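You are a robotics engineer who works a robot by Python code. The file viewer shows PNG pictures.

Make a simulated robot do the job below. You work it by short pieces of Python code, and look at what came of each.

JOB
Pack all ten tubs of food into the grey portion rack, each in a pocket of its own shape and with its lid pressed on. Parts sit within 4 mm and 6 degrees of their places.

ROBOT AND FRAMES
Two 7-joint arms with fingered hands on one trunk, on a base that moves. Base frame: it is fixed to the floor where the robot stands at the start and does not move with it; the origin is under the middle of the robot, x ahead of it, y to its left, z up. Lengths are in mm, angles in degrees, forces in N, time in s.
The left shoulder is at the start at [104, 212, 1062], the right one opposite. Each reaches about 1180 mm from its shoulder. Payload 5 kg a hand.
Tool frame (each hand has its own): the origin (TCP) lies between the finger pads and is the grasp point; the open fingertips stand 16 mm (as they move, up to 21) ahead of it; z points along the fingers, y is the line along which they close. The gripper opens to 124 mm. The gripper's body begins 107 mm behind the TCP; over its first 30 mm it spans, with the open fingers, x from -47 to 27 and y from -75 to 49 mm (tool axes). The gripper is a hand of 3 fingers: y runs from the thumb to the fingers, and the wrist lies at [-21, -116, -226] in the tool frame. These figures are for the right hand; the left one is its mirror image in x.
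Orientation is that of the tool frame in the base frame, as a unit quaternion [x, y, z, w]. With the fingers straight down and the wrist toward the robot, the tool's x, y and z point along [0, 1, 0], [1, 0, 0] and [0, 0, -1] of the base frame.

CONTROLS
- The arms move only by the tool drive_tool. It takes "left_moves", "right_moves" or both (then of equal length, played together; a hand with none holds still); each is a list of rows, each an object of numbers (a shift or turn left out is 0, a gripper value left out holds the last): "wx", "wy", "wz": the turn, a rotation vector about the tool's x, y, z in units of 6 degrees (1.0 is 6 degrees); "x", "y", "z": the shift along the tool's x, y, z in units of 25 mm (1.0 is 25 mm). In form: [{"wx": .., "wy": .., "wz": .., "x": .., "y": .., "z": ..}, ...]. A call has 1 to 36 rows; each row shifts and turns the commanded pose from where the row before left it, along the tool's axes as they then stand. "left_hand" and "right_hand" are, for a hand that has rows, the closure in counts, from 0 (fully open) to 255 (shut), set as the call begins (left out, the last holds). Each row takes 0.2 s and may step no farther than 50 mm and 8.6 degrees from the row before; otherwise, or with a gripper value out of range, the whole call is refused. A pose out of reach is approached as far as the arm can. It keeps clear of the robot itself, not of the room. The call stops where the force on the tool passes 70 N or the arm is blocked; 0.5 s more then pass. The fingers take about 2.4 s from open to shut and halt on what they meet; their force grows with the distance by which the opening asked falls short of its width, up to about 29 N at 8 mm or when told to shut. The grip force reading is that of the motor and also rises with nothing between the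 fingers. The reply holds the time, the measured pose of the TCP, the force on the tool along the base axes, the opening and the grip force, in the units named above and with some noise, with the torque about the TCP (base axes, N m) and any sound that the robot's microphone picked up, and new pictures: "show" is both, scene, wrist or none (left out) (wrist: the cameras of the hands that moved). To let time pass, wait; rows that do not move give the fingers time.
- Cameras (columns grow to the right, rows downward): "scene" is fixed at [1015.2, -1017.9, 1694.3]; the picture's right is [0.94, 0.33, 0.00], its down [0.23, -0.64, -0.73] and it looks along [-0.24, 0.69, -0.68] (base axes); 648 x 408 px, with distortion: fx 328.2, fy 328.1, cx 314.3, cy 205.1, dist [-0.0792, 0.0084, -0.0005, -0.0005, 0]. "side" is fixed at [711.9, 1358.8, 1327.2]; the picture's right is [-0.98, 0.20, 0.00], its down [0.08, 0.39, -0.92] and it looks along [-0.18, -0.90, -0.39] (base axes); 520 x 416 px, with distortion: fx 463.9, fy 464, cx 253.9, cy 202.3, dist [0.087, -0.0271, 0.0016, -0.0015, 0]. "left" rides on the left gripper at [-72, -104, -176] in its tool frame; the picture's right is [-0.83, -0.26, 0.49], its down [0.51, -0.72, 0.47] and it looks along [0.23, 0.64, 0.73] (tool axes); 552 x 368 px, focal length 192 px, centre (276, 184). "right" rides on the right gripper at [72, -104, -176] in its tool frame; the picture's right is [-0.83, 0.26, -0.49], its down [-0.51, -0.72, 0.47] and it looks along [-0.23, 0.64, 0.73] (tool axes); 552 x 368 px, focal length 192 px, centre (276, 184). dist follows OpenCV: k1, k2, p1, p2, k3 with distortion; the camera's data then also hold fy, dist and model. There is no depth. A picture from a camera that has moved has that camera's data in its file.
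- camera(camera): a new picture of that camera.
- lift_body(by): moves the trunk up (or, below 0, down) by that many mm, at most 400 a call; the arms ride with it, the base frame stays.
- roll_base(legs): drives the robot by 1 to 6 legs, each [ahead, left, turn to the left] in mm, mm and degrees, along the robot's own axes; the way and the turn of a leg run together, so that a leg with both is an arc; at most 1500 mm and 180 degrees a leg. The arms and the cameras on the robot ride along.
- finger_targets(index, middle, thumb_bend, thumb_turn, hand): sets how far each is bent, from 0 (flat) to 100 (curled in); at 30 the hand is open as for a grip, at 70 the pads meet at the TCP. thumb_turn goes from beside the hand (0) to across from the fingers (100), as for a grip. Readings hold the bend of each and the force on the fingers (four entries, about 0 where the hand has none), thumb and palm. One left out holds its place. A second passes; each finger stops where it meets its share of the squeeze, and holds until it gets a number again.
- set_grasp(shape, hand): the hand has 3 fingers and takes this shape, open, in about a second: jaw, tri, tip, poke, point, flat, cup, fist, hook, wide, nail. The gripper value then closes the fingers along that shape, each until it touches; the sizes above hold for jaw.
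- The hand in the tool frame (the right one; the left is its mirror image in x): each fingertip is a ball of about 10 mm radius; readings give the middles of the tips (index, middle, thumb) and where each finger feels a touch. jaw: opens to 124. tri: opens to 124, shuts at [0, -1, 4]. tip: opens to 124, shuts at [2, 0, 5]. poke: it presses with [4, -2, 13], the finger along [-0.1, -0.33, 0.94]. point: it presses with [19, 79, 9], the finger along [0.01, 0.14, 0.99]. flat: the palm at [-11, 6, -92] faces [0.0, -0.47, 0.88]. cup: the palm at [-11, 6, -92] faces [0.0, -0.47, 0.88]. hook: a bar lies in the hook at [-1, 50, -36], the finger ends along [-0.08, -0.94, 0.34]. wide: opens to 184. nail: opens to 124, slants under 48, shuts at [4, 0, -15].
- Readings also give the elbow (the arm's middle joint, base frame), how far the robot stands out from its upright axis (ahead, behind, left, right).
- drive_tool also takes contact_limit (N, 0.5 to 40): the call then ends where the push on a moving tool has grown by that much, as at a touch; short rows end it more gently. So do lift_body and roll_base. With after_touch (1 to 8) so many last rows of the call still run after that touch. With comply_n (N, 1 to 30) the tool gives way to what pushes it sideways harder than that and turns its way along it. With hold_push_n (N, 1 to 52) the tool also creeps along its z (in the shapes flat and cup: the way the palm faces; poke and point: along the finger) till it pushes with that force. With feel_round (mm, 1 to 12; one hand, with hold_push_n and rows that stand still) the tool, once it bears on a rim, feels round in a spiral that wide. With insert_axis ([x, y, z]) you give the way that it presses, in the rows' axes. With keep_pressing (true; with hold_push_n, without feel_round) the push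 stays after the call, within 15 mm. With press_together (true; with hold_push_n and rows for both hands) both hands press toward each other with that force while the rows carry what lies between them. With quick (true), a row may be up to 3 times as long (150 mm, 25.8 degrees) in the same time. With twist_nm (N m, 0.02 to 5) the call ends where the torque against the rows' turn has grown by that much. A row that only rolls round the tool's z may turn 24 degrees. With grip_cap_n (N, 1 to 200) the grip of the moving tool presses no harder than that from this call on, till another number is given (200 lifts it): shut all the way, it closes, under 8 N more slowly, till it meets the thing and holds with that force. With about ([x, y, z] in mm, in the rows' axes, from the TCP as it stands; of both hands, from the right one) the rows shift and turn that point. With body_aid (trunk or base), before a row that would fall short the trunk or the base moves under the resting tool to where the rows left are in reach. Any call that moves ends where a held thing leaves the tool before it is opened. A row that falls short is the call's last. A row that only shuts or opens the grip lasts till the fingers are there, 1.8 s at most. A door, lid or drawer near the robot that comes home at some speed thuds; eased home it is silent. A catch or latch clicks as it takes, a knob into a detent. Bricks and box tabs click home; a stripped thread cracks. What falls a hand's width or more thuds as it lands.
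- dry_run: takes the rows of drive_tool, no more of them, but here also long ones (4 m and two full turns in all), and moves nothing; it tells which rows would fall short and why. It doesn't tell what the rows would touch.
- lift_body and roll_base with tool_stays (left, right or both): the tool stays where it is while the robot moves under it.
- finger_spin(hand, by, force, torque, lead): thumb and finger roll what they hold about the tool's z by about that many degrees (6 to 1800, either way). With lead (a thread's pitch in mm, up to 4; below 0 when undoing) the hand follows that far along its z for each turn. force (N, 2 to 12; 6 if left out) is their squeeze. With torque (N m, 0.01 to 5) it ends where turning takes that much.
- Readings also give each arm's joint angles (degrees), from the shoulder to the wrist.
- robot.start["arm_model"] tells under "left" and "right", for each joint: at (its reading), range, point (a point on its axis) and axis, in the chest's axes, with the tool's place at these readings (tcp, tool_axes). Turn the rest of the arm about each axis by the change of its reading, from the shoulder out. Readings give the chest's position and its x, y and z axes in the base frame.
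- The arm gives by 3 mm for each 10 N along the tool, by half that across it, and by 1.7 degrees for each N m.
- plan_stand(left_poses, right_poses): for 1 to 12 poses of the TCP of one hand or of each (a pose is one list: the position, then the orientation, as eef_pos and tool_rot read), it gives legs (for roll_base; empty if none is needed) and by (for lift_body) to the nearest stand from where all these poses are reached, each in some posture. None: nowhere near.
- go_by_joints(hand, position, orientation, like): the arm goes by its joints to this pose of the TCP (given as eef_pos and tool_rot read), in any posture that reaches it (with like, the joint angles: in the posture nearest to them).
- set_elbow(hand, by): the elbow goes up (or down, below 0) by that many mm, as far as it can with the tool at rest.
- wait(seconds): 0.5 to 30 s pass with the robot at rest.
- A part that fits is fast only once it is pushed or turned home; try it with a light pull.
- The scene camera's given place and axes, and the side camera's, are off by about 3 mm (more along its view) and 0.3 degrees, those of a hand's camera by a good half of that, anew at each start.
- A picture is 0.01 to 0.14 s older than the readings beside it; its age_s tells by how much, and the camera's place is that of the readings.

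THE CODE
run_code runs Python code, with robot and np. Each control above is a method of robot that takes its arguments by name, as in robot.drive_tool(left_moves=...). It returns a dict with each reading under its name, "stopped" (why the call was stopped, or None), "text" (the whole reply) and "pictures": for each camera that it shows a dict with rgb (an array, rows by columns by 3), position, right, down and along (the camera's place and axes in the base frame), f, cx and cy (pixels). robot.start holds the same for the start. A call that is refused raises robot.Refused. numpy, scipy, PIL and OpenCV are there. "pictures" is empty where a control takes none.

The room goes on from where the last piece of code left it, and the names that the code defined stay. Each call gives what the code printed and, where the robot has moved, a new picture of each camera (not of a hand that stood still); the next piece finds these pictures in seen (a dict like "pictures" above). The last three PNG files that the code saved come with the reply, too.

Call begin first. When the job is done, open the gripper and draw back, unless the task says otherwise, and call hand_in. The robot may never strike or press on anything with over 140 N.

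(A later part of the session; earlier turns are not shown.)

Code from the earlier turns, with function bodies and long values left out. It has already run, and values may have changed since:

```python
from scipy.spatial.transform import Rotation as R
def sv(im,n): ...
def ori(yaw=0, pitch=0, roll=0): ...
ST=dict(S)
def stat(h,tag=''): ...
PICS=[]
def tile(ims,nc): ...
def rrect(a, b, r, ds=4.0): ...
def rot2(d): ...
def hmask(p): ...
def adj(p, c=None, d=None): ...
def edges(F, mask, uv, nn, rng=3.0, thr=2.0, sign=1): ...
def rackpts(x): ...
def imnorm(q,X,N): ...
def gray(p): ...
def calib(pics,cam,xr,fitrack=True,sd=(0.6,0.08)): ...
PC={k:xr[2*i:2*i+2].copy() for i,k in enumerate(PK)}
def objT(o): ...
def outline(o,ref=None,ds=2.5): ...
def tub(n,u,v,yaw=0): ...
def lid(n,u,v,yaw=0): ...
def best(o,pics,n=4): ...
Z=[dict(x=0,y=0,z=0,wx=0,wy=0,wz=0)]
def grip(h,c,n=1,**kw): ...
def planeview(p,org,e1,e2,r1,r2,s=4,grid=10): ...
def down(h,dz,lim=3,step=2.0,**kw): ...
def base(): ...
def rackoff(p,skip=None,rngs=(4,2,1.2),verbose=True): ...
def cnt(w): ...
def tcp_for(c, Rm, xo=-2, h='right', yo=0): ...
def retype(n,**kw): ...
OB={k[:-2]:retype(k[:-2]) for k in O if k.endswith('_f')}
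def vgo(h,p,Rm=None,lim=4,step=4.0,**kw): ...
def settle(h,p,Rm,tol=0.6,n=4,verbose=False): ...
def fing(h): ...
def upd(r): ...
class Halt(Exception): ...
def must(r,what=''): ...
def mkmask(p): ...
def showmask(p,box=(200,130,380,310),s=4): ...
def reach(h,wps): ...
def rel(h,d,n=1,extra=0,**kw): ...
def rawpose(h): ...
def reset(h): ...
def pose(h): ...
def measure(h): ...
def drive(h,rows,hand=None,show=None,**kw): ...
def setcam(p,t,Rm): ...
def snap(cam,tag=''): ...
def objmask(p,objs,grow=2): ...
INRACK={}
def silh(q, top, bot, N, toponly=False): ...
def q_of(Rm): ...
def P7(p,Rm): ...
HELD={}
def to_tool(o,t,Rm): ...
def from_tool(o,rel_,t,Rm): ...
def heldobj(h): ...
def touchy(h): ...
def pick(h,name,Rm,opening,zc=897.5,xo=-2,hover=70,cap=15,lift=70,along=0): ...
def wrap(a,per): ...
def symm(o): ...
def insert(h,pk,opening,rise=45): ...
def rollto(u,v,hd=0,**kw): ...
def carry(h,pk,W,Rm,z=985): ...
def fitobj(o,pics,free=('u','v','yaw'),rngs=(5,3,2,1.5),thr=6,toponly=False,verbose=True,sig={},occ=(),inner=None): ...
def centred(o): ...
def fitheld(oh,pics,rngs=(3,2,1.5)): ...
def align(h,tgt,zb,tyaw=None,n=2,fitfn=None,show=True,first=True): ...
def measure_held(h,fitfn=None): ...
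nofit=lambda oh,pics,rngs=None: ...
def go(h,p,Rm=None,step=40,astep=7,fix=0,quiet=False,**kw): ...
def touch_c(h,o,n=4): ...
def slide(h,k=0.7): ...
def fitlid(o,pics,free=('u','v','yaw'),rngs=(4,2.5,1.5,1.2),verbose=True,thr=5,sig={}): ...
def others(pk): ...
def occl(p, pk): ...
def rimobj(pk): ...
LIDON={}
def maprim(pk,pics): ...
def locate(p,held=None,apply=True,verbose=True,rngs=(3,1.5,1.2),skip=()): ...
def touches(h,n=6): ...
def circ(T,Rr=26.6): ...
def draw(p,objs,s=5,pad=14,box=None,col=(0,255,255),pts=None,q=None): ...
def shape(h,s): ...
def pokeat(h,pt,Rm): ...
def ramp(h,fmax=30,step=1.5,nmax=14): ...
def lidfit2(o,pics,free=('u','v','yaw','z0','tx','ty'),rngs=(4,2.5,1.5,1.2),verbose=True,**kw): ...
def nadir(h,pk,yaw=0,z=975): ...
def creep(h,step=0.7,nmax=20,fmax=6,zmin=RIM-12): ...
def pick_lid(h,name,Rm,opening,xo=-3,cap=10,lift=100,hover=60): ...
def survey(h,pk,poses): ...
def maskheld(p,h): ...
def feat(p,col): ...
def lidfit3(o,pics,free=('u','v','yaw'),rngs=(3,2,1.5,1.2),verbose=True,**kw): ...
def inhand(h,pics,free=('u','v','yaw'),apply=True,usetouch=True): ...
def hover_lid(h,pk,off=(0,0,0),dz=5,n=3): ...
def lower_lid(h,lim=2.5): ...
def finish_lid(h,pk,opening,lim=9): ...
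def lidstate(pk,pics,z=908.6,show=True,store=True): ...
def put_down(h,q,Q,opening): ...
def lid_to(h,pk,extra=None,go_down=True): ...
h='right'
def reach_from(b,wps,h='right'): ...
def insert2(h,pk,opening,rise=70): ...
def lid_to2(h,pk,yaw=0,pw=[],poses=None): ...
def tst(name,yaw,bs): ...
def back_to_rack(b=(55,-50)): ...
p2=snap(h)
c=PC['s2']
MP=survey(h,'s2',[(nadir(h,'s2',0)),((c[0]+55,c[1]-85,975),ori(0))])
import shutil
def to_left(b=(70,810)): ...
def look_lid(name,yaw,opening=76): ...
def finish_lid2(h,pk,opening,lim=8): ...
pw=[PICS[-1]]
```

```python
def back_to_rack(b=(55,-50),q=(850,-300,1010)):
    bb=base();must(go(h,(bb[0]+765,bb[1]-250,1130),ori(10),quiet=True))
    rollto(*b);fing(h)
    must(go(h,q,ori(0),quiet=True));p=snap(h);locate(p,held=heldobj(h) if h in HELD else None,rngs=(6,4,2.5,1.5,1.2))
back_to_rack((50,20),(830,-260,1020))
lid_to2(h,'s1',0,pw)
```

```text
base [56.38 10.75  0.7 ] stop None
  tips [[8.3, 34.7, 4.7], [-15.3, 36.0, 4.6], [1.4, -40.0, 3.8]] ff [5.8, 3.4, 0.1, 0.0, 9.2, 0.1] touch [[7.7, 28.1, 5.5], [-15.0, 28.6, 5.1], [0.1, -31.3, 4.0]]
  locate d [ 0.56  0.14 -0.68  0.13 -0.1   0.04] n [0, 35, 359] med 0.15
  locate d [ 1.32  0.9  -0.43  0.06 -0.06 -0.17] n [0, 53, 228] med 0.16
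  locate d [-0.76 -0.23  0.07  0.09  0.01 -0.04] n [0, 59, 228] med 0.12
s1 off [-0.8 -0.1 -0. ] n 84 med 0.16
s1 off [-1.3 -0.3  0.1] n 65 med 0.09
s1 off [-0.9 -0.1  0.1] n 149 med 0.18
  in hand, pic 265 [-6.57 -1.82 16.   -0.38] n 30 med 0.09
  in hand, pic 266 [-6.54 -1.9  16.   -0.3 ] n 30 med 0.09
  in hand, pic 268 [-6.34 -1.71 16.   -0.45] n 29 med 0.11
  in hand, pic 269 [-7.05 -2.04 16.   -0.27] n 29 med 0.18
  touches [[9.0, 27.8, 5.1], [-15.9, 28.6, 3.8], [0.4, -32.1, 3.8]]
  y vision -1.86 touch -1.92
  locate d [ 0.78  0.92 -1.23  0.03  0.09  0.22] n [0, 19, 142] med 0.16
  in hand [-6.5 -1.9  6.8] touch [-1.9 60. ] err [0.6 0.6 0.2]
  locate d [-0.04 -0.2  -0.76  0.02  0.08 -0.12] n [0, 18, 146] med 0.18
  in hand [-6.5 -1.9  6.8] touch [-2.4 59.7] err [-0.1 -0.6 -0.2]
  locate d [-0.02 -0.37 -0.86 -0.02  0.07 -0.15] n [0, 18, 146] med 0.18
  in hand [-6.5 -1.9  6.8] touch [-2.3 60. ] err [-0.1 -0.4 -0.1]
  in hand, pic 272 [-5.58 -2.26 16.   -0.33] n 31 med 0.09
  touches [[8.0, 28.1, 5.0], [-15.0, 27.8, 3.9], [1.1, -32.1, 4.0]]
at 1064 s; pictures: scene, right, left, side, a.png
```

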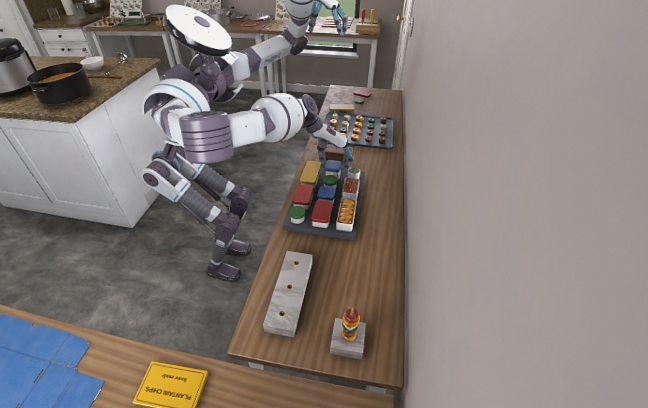

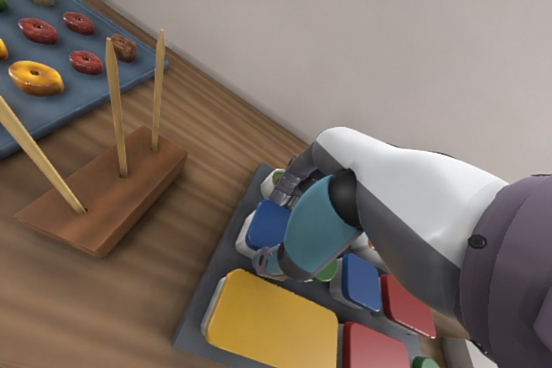

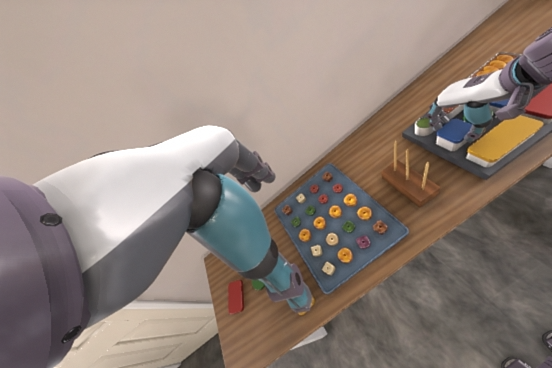

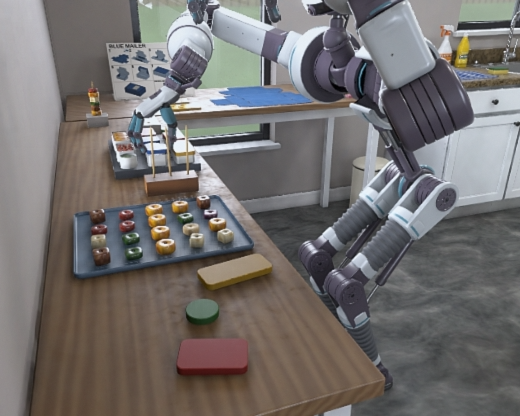

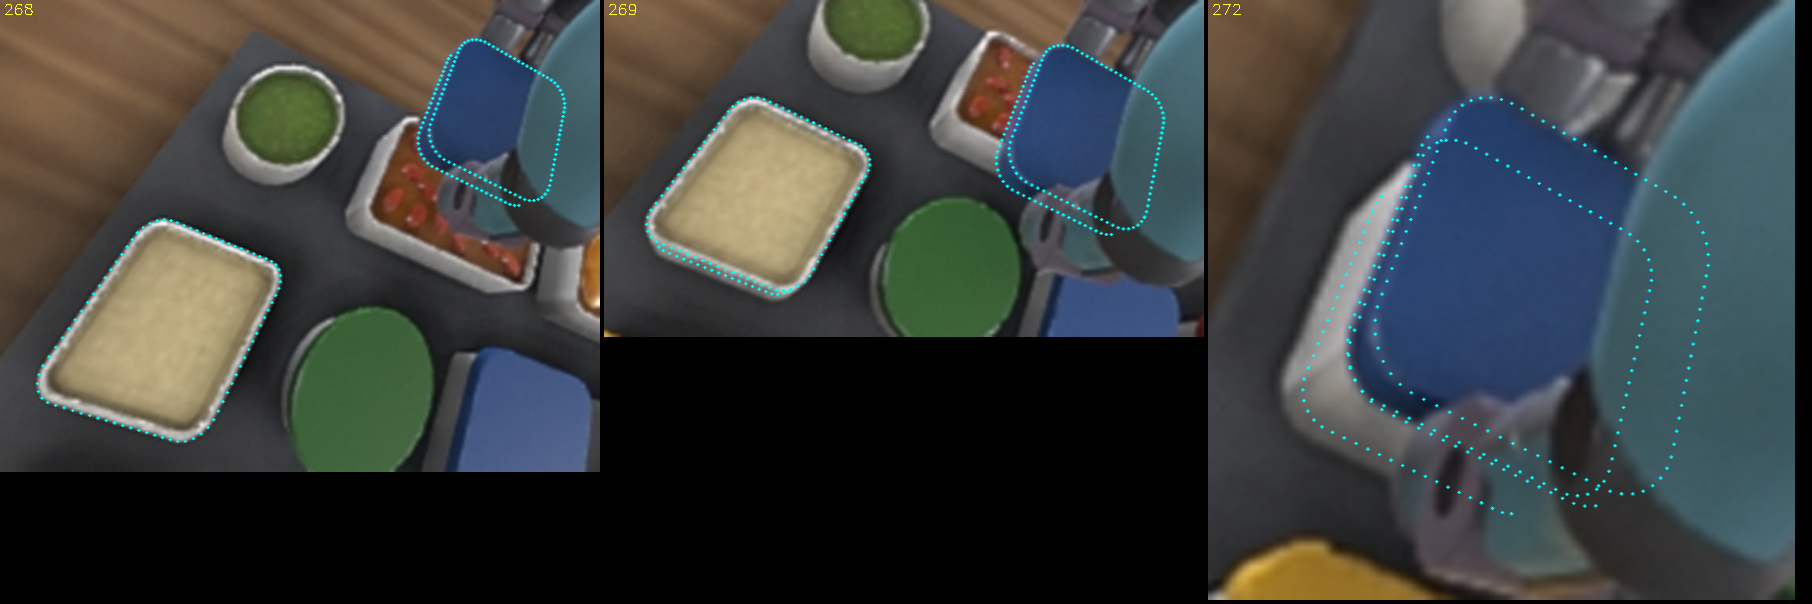

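```python
print(LIDON['l2']['u'],INRACK['s1']['u'])
ST.pop('heard',None)
z=lower_lid(h);print('heard',ST.get('heard'));stat(h);fing(h)
p2=snap(h);sv(draw(p2,[heldobj(h)],-700,24),'a.png')
```

```text
644.457788047739 727.6055758653155
  >> heard: snap
  lid bottom 909.2 stop True F [ 0.9 -0.5  0.8] T [-0.03 -0.04  0.01] [[7.9, 28.0, 5.1], [-15.3, 28.1, 5.0], [0.4, -32.0, 4.2]]
heard snap
 right p [729.5 -96.  925.2] ypr [-0.3 -0.1 -0. ] F [ 0.9 -0.5  0.8] w 52.8 gf 10.1 stop stopped in row 22 (right hand): the force on the tool changed by as much as was asked; the commanded pose now lies on the row's line, as far along as the tool got
  tips [[8.2, 35.2, 5.5], [-14.7, 36.0, 4.7], [0.4, -40.2, 3.9]] ff [6.4, 3.6, 0.0, 0.0, 9.7, 0.0] touch [[7.9, 28.0, 5.1], [-15.3, 28.1, 5.0], [0.4, -32.0, 4.2]]
at 1069 s; pictures: scene, right, side, a.png
```

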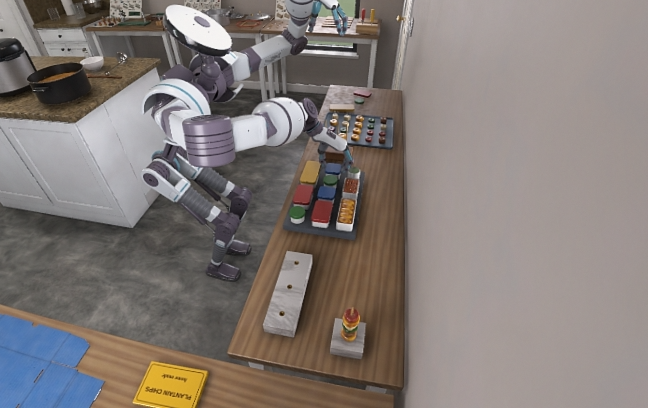

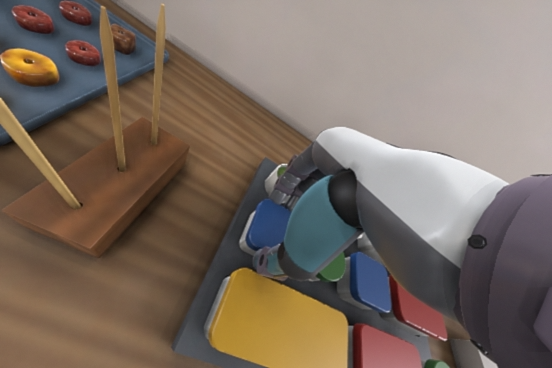

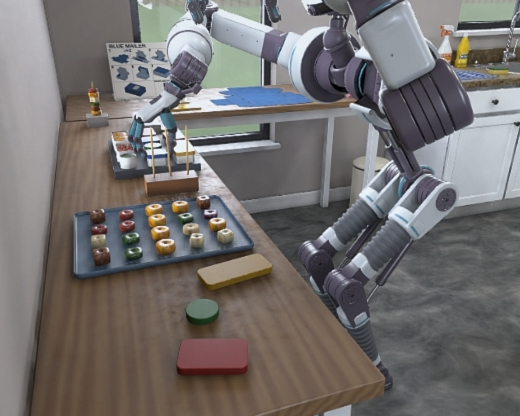

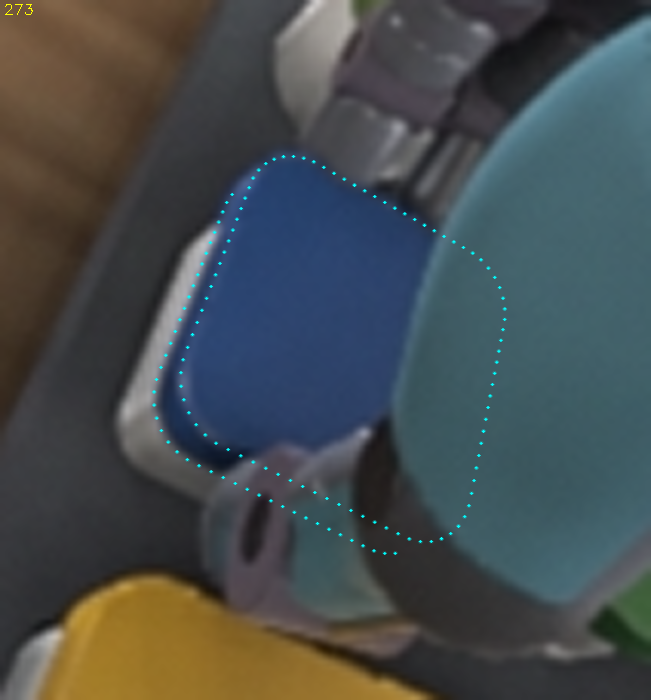

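```python
finish_lid2(h,'s1',61)
c=PC['s1']
MP=survey(h,'s1',[(nadir(h,'s1',0)),((c[0]+55,c[1]-85,975),ori(0))])
lidstate('s1',MP);shutil.copy('a.png','b.png')
to_left((70,830))
look_lid('Lm3',71)
```

```text
pressed; bottom 908.7 stop True [[7.8, 28.2, 5.2], [-15.5, 28.2, 4.6], [-0.6, -32.5, 3.7]]
  tips [[7.7, 38.8, 4.8], [-15.7, 38.6, 5.0], [-0.2, -42.6, 4.2]] ff [0.1, 0.0, 0.0, 0.1, 3.0, 0.1] touch [None, None, [0.3, -51.6, 1.8]]
  tips [[7.7, 38.8, 4.8], [-15.7, 38.6, 5.0], [-0.2, -42.6, 4.2]] ff [0.0, 0.0, 0.0, 0.0, 4.2, 0.0] touch [None, None, [-0.1, -53.6, 1.3]]
  tips [[7.7, 38.8, 4.8], [-15.7, 38.6, 5.0], [0.1, -43.5, 4.1]] ff [0.0, 0.1, 0.0, 0.0, 4.2, 0.0] touch [None, None, [0.3, -54.6, 1.9]]
  tips [[7.7, 38.8, 4.8], [-15.7, 38.6, 5.0], [0.6, -45.1, 3.7]] ff [0.0, 0.1, 0.0, 0.0, 2.9, 0.0] touch [None, None, [0.1, -54.7, 1.2]]
  locate d [ 0.85  0.94 -0.67  0.19 -0.07 -0.16] n [0, 52, 243] med 0.16
  locate d [ 0.34  0.52  1.12  0.24 -0.   -0.03] n [0, 56, 266] med 0.14
s1 top lid bottom z 909.5 off pocket [-1.2 -0.1] yaw 0.2 tilt 0.2 2.8 n 161 med 0.16
s1 sil lid bottom z 909.6 off pocket [-1.2 -0.1] yaw 0.1 tilt 0.3 3.2 n 182 med 0.16
base [ 56.43 801.76   2.3 ] stop None
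  fit Lm3 {'u': 771.3, 'v': 735.9, 'yaw': 71.6} n 198 med px 0.20
at 1093 s; pictures: scene, right, left, side, b.png, a.png
```

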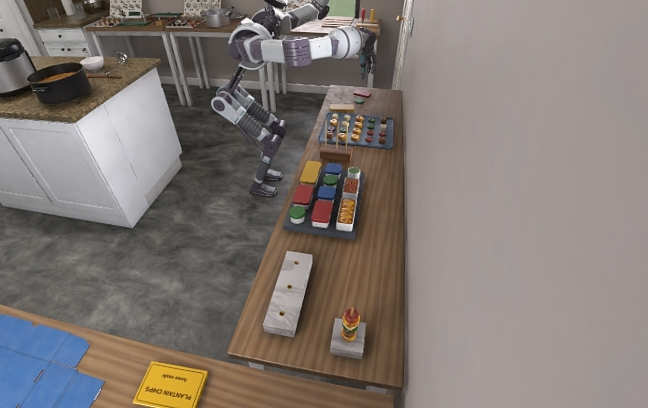

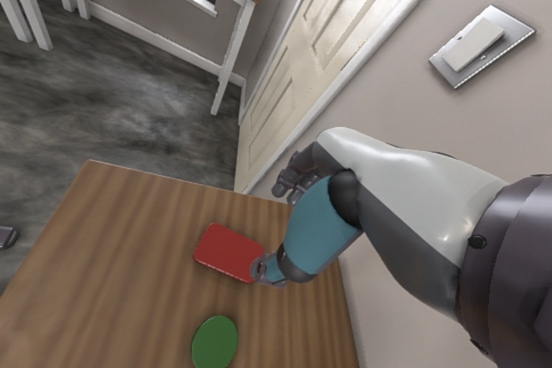

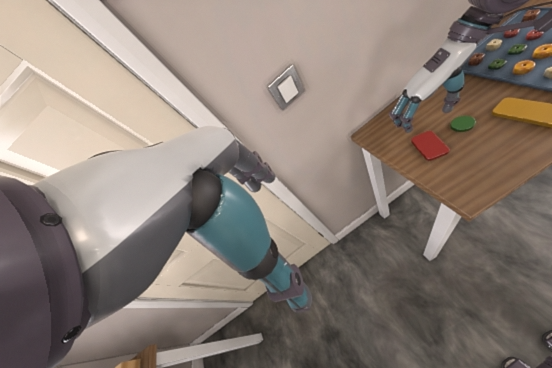

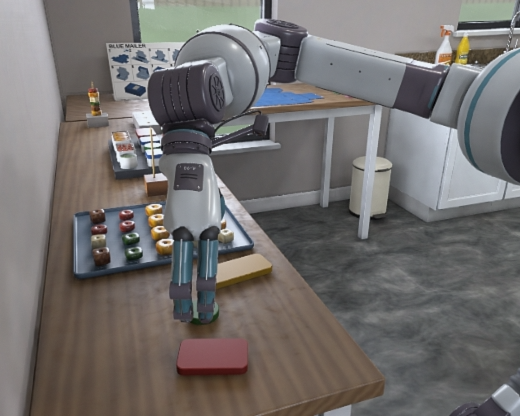

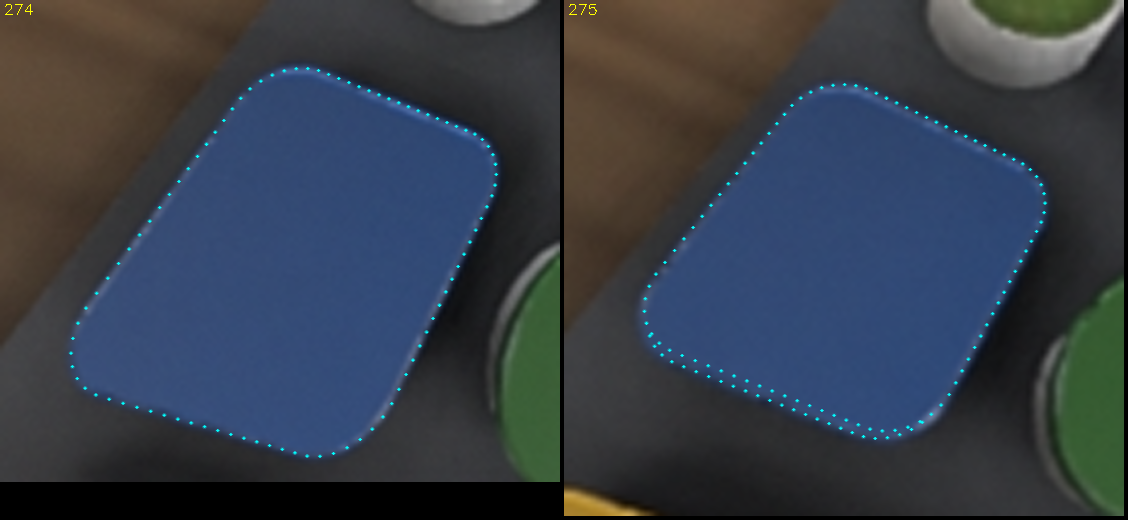

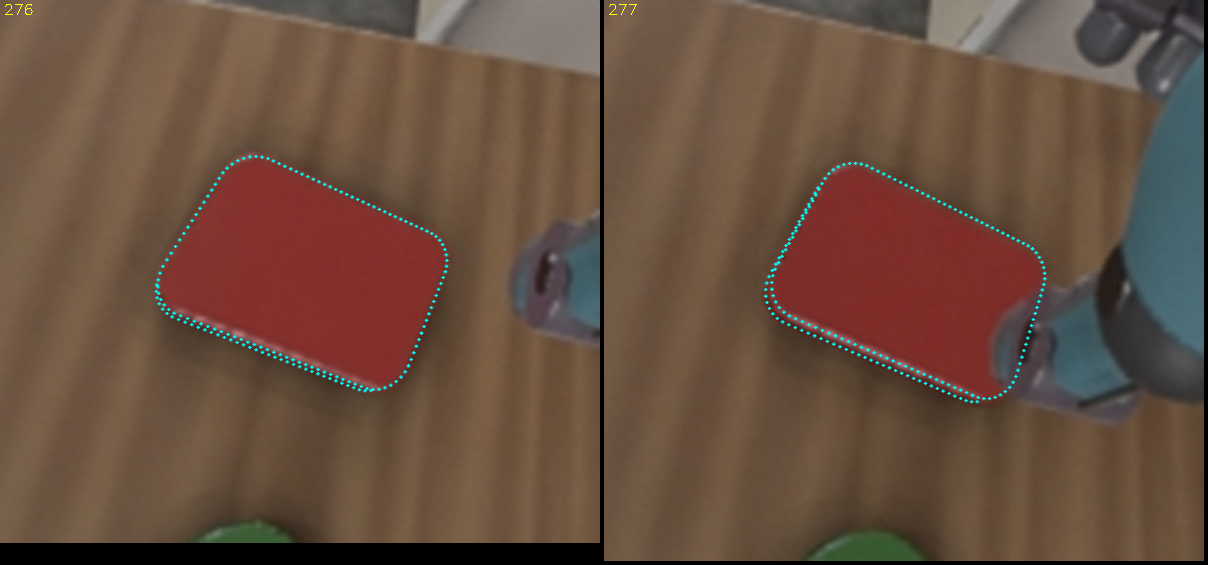

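```python
pick_lid(h,'Lm3',ori(OB['Lm3']['yaw']),76)
pw=[PICS[-1]];must(go(h,(870,640,990),ori(30),quiet=True));pw.append(snap(h))
m=inhand(h,pw)
```

```text
fit Lm3 {'u': 770.5, 'v': 736.2, 'yaw': 71.7} n 56 med px 0.06
 right p [767.4 737.8 876. ] ypr [71.6  0.   0. ] F [ 0.2 -0.1  0. ] w 76.6 gf 0.1 stop stopped in row 17 (right hand): the force on the tool changed by as much as was asked; the commanded pose now lies on the row's line, as far along as the tool got
  tips [[8.3, 46.2, 4.9], [-15.4, 48.3, 4.4], [-0.2, -48.6, 3.6]] ff [0.1, 0.6, 0.0, 0.0, 0.0, 0.1] touch [None, [-10.2, 47.3, 15.6], None]
  fit Lm3 {'u': 770.9, 'v': 737.1, 'yaw': 69.1} n 52 med px 0.35
  tips [[9.8, 35.0, 5.1], [-15.1, 35.0, 4.7], [-0.4, -41.2, 2.8]] ff [6.9, 3.5, 0.1, 0.1, 9.7, 0.0] touch [[8.7, 28.4, 6.4], [-15.3, 27.9, 5.7], [-0.3, -33.1, 2.8]]
  touch centre,width (np.float64(-2.4750000000000014), np.float64(61.25))
 right p [767.  736.4 975.3] ypr [71.6  0.   0. ] F [-0.3  0.2 -0.1] w 53.7 gf 9.8 stop None
  tips [[8.9, 34.5, 4.6], [-15.1, 35.0, 4.7], [-0.4, -41.2, 2.8]] ff [6.3, 3.3, 0.0, 0.0, 9.6, 0.0] touch [[8.0, 27.0, 4.7], [-15.2, 27.1, 4.5], [-0.2, -33.1, 3.8]]
  in hand, pic 280 [-4.14  0.29 16.    1.88] n 38 med 0.21
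  in hand, pic 281 [-4.42  0.19 16.01 -2.84] n 33 med 0.20
  touches [[9.0, 26.8, 4.9], [-16.3, 26.9, 5.1], [1.4, -32.9, 4.4]]
  y vision 0.24 touch -3.01
at 1109 s; pictures: scene, right, side, a.png
```

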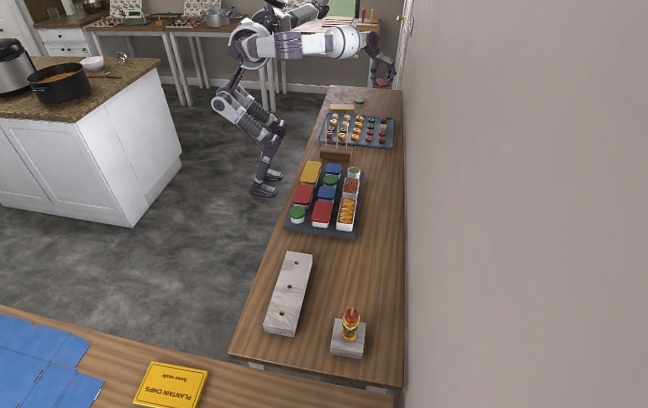

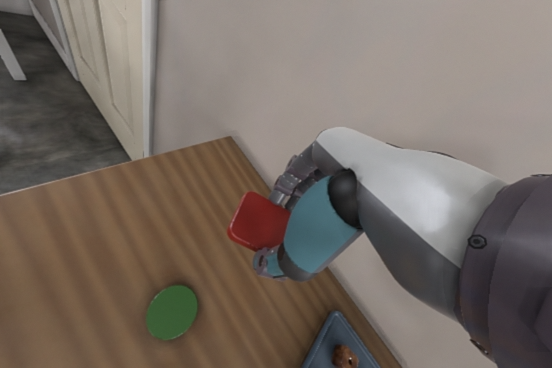

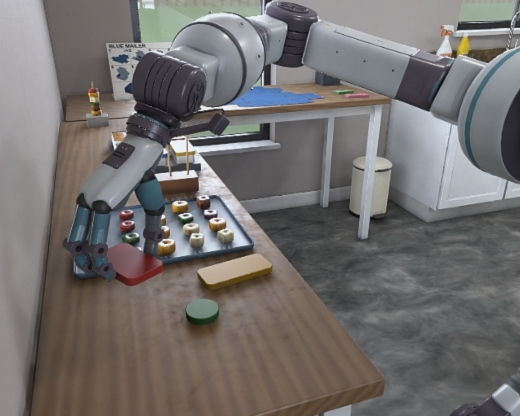

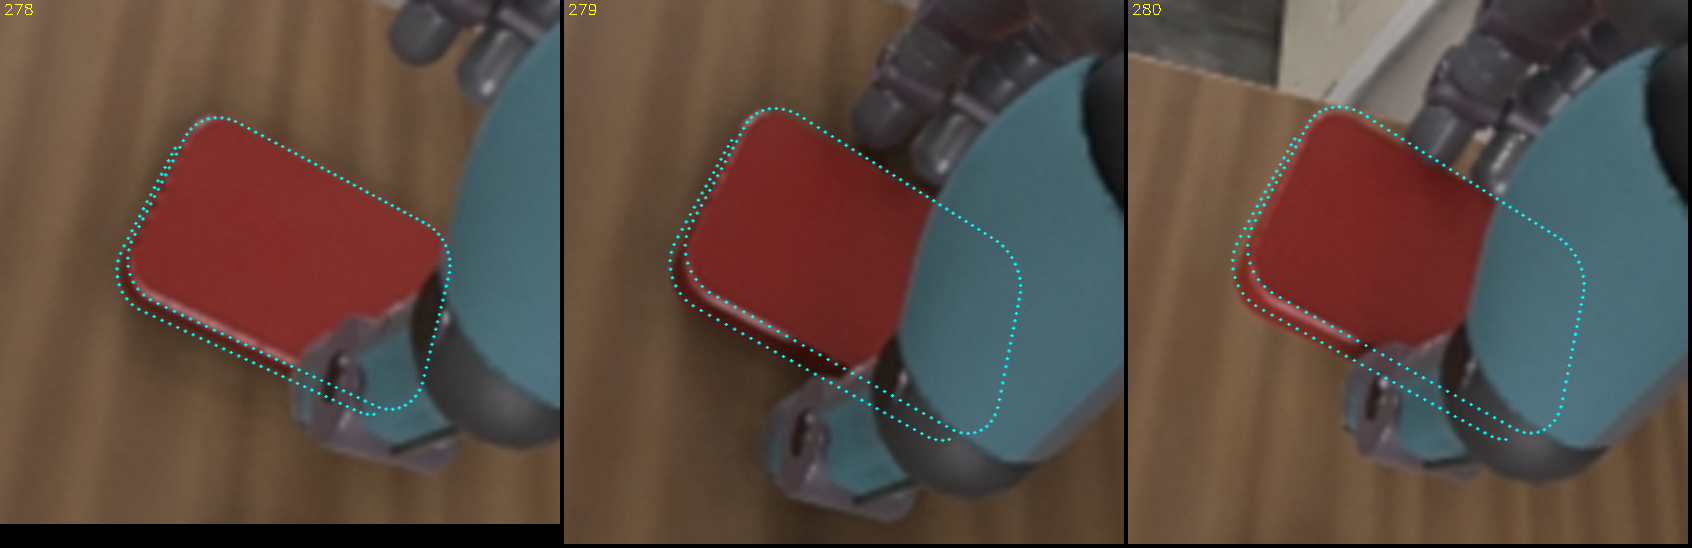

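```python
def set_inhand(h,x,y,yaw=0):
    Rr=HELD[h]['rel'][0];yw=np.degrees(np.arctan2(-Rr[0,0],Rr[1,0]))
    HELD[h]['rel']=(R.from_euler('z',yaw-yw,degrees=True).as_matrix()@Rr,np.array([x,y,16.]))
def lid_to3(h,pk,pw=[],yaw=0):
    c=PC[pk];poses=[nadir(h,pk,yaw),(np.array([c[0],c[1],975])+ori(yaw)@[-85,55,0],ori(yaw))]
    MP=survey(h,pk,poses)
    for p in MP: maprim(pk,[maskheld(p,h)])
    maprim(pk,[maskheld(p,h) for p in MP]);m=inhand(h,list(pw)+MP,apply=False,usetouch=False)
    T=touches(h,8);y=((T[0,1]+T[1,1])/2+T[2,1])/2;yw=np.degrees(np.arctan2(T[0,1]-T[1,1],T[0,0]-T[1,0]));print('  touch y %.2f yaw %.1f; vision'%(y,yw),np.round(m,2))
    set_inhand(h,m[0],y,0)
    q=np.array([c[0],c[1],960])+ori(yaw)@[3,2,0]
    reach(h,[(q,ori(yaw)),(q-[0,0,40],ori(yaw))])
    must(go(h,q,ori(yaw),quiet=True));hover_lid(h,pk);p1=PICS[-1]
    sv(tile([draw(p,[from_tool(HELD[h]['o'],HELD[h]['rel'],*p['tool']),rimobj(pk)],-600,14) for p in MP+[p1]],3),'a.png')
set_inhand(h,-4.2,-3.0,0)
back_to_rack((65,-10),(850,-290,1020))
lid_to3(h,'m1',pw)
```

```text
base [61.11 -3.32 -0.5 ] stop None
  tips [[8.1, 33.9, 4.9], [-15.1, 35.0, 4.7], [-0.1, -41.4, 3.8]] ff [6.2, 3.5, 0.0, 0.1, 9.6, 0.1] touch [[7.1, 27.2, 5.0], [-16.8, 27.3, 4.6], [0.0, -33.2, 3.9]]
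  locate d [ 0.86 -1.04 -0.34  0.13 -0.19 -0.08] n [0, 40, 302] med 0.17
  locate d [ 1.18  0.36  0.27 -0.01 -0.11 -0.  ] n [0, 81, 81] med 0.12
  locate d [ 0.25  0.13 -0.41  0.01 -0.06 -0.07] n [0, 33, 140] med 0.17
m1 off [-1.   0.1 -0.1] n 114 med 0.14
m1 off [-1.2  0.1 -0.1] n 81 med 0.12
m1 off [-1.   0.1 -0.1] n 195 med 0.16
  in hand, pic 280 [-3.63 -3.42 16.   -0.72] n 38 med 0.16
  in hand, pic 281 [-4.38 -0.65 16.01 -3.83] n 33 med 0.35
  in hand, pic 283 [-4.43 -2.32 16.    0.54] n 32 med 0.13
  in hand, pic 284 [-4.33 -3.62 16.   -0.17] n 38 med 0.15
  touches [[7.8, 27.1, 4.9], [-15.6, 26.9, 5.0], [0.1, -33.0, 3.9]]
  touch y -3.07 yaw 0.0; vision [-4.36 -2.87 16.   -0.45]
  locate d [ 1.12  0.83 -0.91  0.11  0.01  0.09] n [0, 52, 268] med 0.16
  in hand [-4.4 -3.1  6.8] touch [-2.  59.6] err [0.8 1.4 0.1]
  locate d [ 0.62  0.15 -0.35  0.16  0.02 -0.25] n [0, 50, 268] med 0.17
  in hand [-4.4 -3.1  6.8] touch [-2.2 59.4] err [ 0.5 -0.1 -0.3]
  locate d [ 0.95 -0.34  0.34 -0.18 -0.01  0.12] n [0, 52, 265] med 0.16
  in hand [-4.4 -3.1  6.8] touch [-2.9 59.4] err [ 0.8 -0.6  0.1]
at 1131 s; pictures: scene, right, left, side, a.png
```

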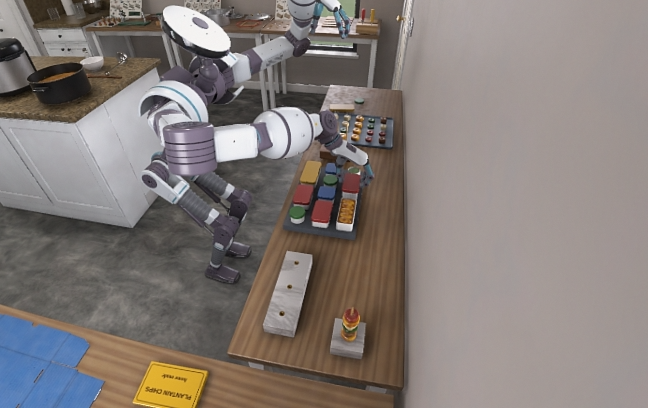

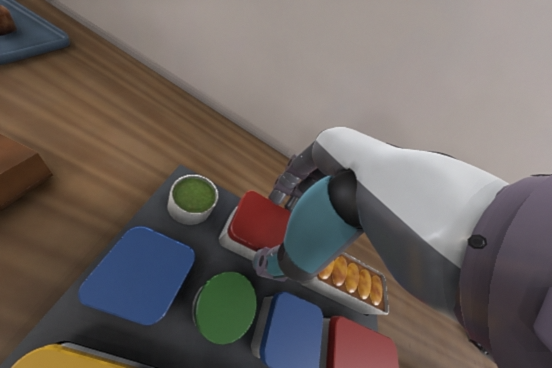

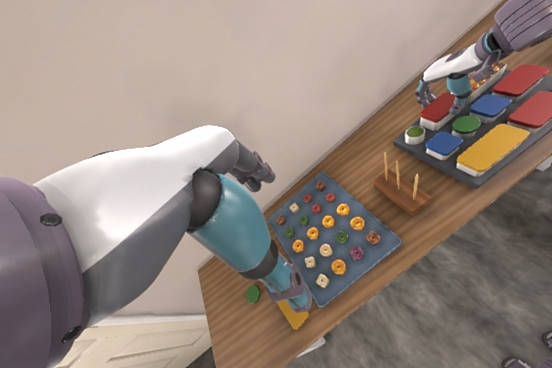

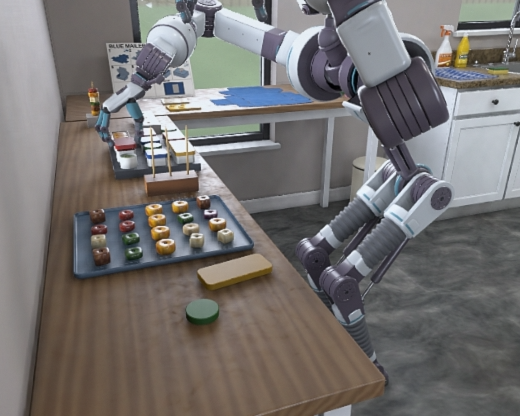

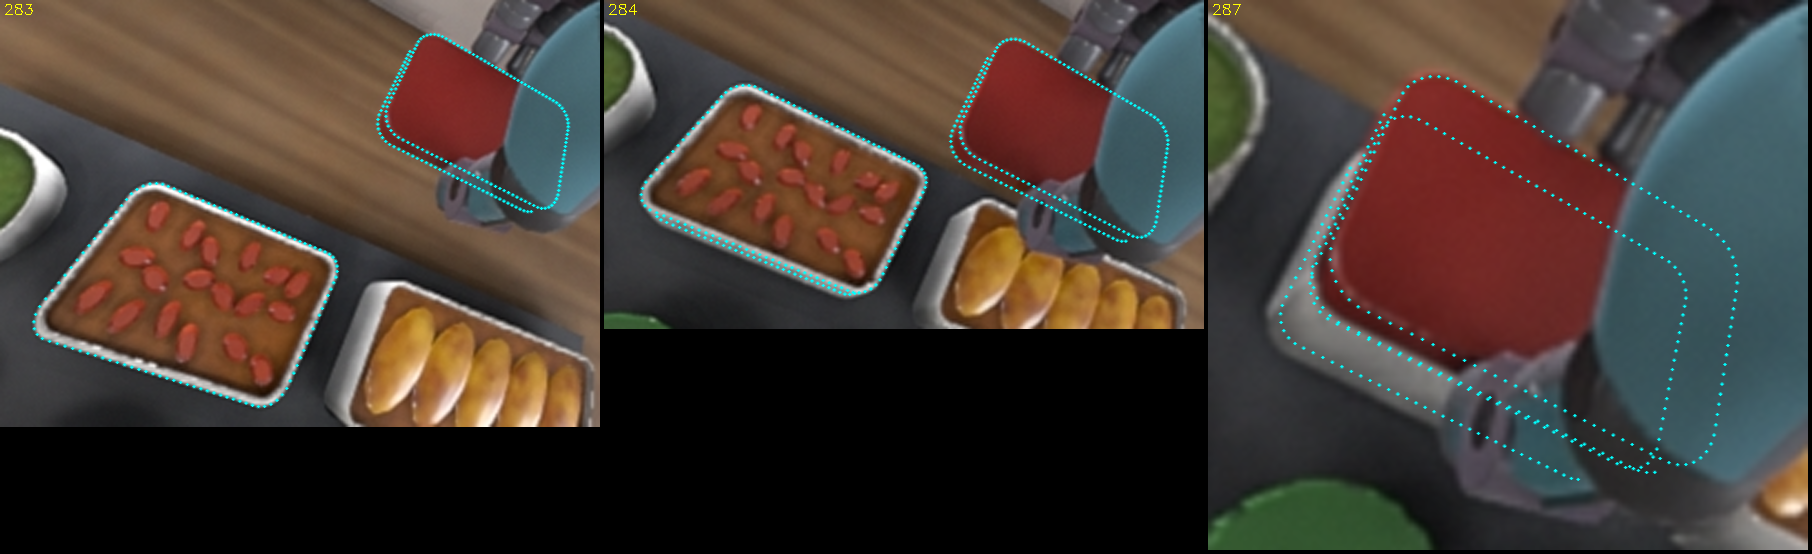

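```python
ST.pop('heard',None)
z=lower_lid(h);print('heard',ST.get('heard'));stat(h);fing(h)
p2=snap(h);sv(draw(p2,[heldobj(h)],-700,24),'a.png')
```

```text
lid bottom 913.1 stop True F [ 0.8 -0.1  0.6] T [ 0.02 -0.05 -0.04] [[7.7, 27.9, 4.8], [-16.3, 26.8, 4.9], [-0.1, -32.8, 3.9]]
heard None
 right p [ 810.6 -192.   929.1] ypr [-0.2  0.   0. ] F [ 0.8 -0.1  0.6] w 52.7 gf 10.5 stop stopped in row 19 (right hand): the force on the tool changed by as much as was asked; the commanded pose now lies on the row's line, as far along as the tool got
  tips [[8.1, 33.5, 5.0], [-15.4, 35.1, 5.1], [-0.1, -40.6, 4.4]] ff [6.9, 3.8, 0.0, 0.1, 9.7, 0.0] touch [[7.7, 27.9, 4.8], [-16.3, 26.8, 4.9], [-0.1, -32.8, 3.9]]
at 1135 s; pictures: scene, right, side, a.png
```

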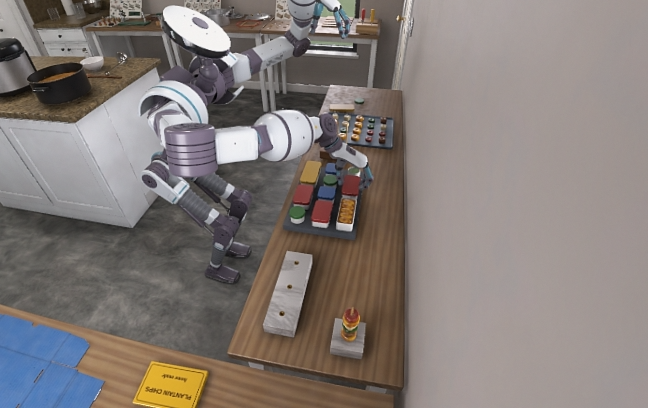

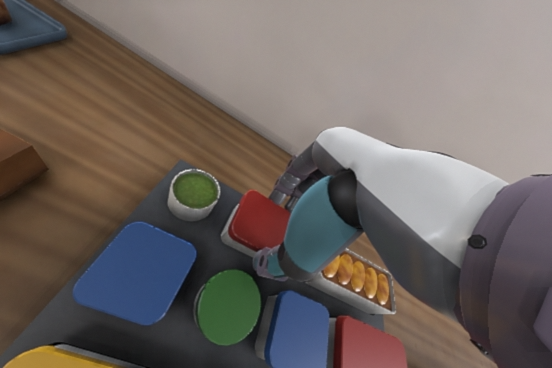

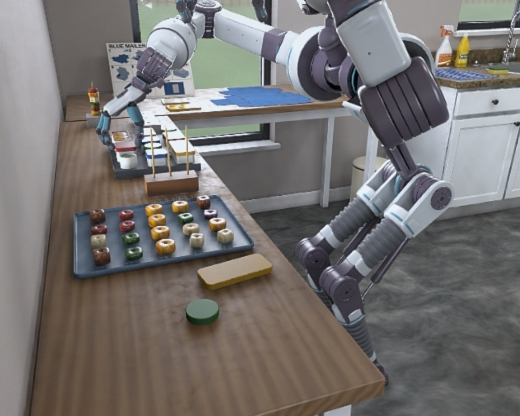

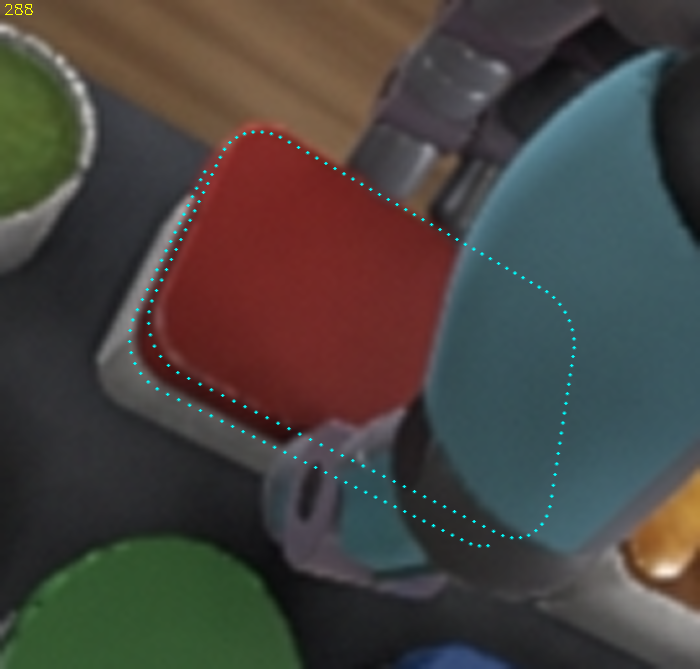

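```python
locate(p2,held=heldobj(h),skip=('m1',));oh=heldobj(h);print({k:round(float(oh[k]),1) for k in('u','v','yaw','z0','tx','ty')},INRACK['m1']['u'],INRACK['m1']['v'])
f=lidfit3(oh,[p2],free=('u','v','tx','ty'),sig=dict(u=0.5,v=0.5,tx=5,ty=3))
sv(tile([draw(PICS[-2],[from_tool(HELD[h]['o'],HELD[h]['rel'],*PICS[-2]['tool'])],-700,14),draw(p2,[oh],-700,14),draw(p2,[f],-700,14)],3),'a.png')
print(ST[h+'_joint angles'])
```

```text
locate d [ 1.62  0.82 -1.59  0.13 -0.1   0.  ] n [0, 46, 256] med 0.16
{'u': 809.2, 'v': -195.5, 'yaw': -0.2, 'z0': 911.5, 'tx': 0.1, 'ty': -0.1} 809.728727173359 -194.26112190825182
  fit Lm3 {'u': 809.5, 'v': -194.7, 'tx': 3.3, 'ty': -2.8} n 44 med px 0.19
[-30.4, 130.5, 59.5, 116.1, 63.8, -59.2, 75.3]
at 1135 s; pictures: none, as the robot has not moved
```

View /tmp/a.png

```text
The path /tmp/a.png does not exist. Please provide a valid path.
```

```python
import os;print(os.getcwd())
sv(tile([draw(PICS[-2],[from_tool(HELD[h]['o'],HELD[h]['rel'],*PICS[-2]['tool'])],-600,14),draw(p2,[oh],-600,14),draw(p2,[f],-600,14)],3),'c.png')
```

```text
/workdir/runs/start0
at 1135 s; pictures: c.png
```

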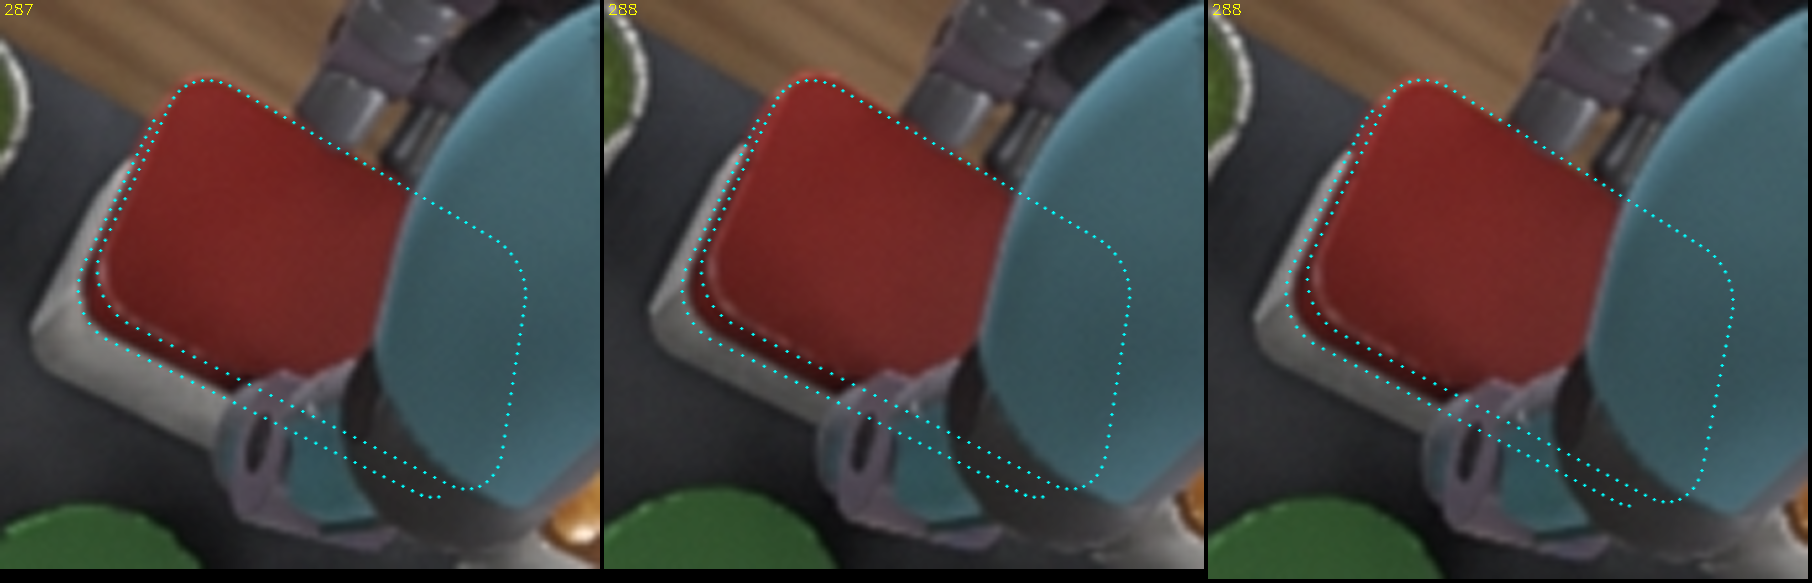

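```python
rel(h,(0,0,1));rel(h,(0.5,1.4,0));drive(h,Z*2);stat(h)
p=snap(h);locate(p,held=heldobj(h),skip=('m1',));oh=heldobj(h);print({k:round(float(oh[k]),1) for k in('u','v','yaw','z0','tx','ty')})
ST.pop('heard',None)
z=lower_lid(h,lim=3);print('heard',ST.get('heard'));stat(h);fing(h)
p2=snap(h);sv(tile([draw(q,[from_tool(HELD[h]['o'],HELD[h]['rel'],*q['tool'])],-600,14) for q in(p,p2)],2),'a.png')
```

```text
right p [ 812.6 -190.   928.9] ypr [-0.2 -0.   0.1] F [0.5 0.1 0.3] w 52.3 gf 10.2 stop None
  locate d [-0.24 -0.07 -0.47  0.01  0.01  0.01] n [0, 50, 256] med 0.16
{'u': 809.3, 'v': -194.4, 'yaw': -0.2, 'z0': 912.4, 'tx': 0.2, 'ty': 0.0}
  >> heard: snap
  lid bottom 908.7 stop True F [-0.4 -0.5  1.6] T [-0.   -0.01  0.03] [[8.1, 27.2, 4.7], [-15.7, 26.9, 4.5], [-0.3, -33.3, 4.3]]
heard snap
 right p [ 812.  -190.4  924.7] ypr [-0.2  0.   0.2] F [-0.4 -0.5  1.6] w 52.9 gf 9.8 stop stopped in row 10 (right hand): the force on the tool changed by as much as was asked; the commanded pose now lies on the row's line, as far along as the tool got
  tips [[8.1, 33.5, 5.0], [-15.4, 35.1, 5.1], [-0.1, -40.6, 4.4]] ff [6.1, 3.7, 0.1, 0.0, 10.3, 0.0] touch [[8.1, 27.2, 4.7], [-15.7, 26.9, 4.5], [-0.3, -33.3, 4.3]]
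at 1140 s; pictures: scene, right, side, a.png
```

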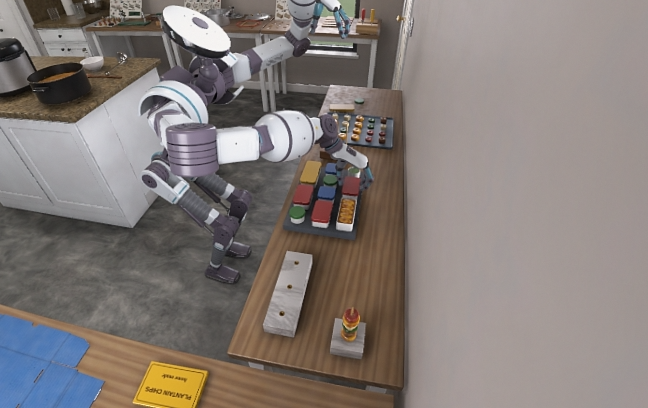

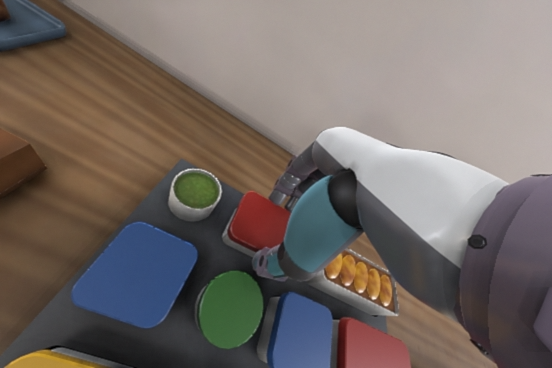

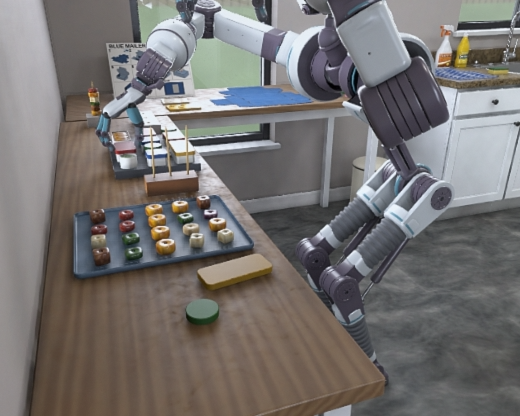

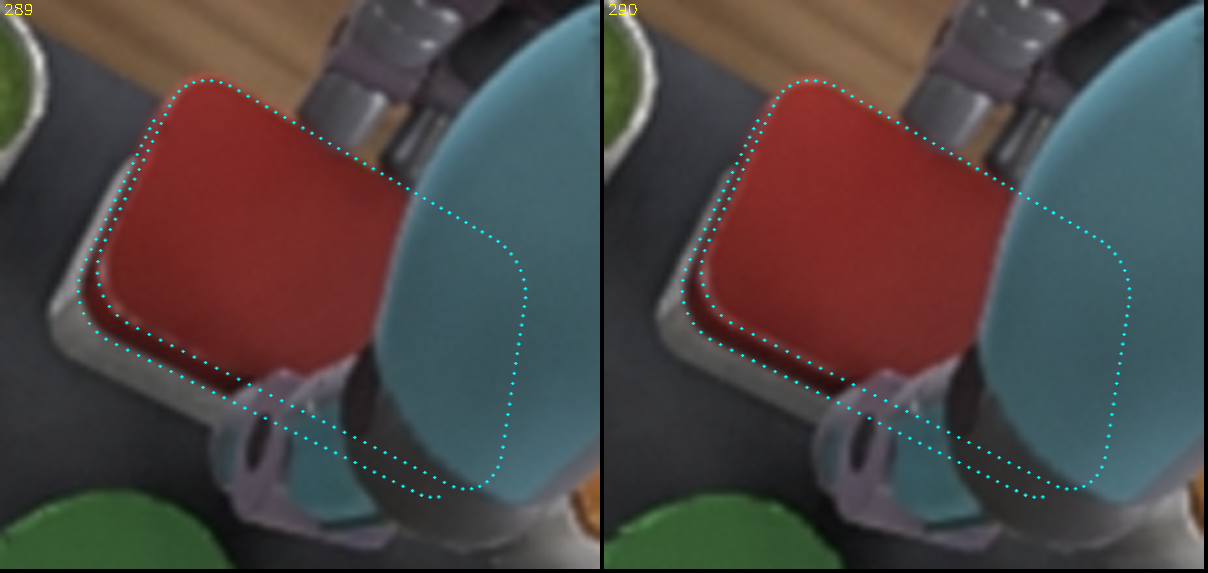

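```python
finish_lid2(h,'m1',64)
c=PC['m1']
MP=survey(h,'m1',[(nadir(h,'m1',0)),((c[0]+55,c[1]-85,975),ori(0))])
lidstate('m1',MP);shutil.copy('a.png','b.png')
to_left((70,800))
look_lid('Lr2',35,68)
```

```text
pressed; bottom 908.2 stop True [[8.3, 26.9, 4.8], [-16.0, 26.6, 4.1], [0.0, -32.2, 4.8]]
  tips [[9.0, 41.2, 5.8], [-15.3, 42.6, 3.9], [0.2, -44.9, 4.7]] ff [0.0, 0.0, 0.1, 0.1, 0.0, 0.1] touch None
  locate d [ 1.18  1.17 -0.05  0.11 -0.24 -0.1 ] n [0, 81, 78] med 0.15
  locate d [-0.11 -0.46 -0.45  0.08 -0.1  -0.13] n [0, 35, 143] med 0.16
m1 top lid bottom z 910.0 off pocket [-0.9 -0.3] yaw 0.4 tilt 0.0 -0.9 n 229 med 0.17
m1 sil lid bottom z 910.3 off pocket [-1.  -0.3] yaw 0.4 tilt 0.3 0.8 n 237 med 0.14
base [ 73.34 805.1   -0.9 ] stop None
  fit Lr2 {'u': 762.1, 'v': 629.7} n 136 med px 0.11
at 1159 s; pictures: scene, right, left, side, b.png, a.png
```

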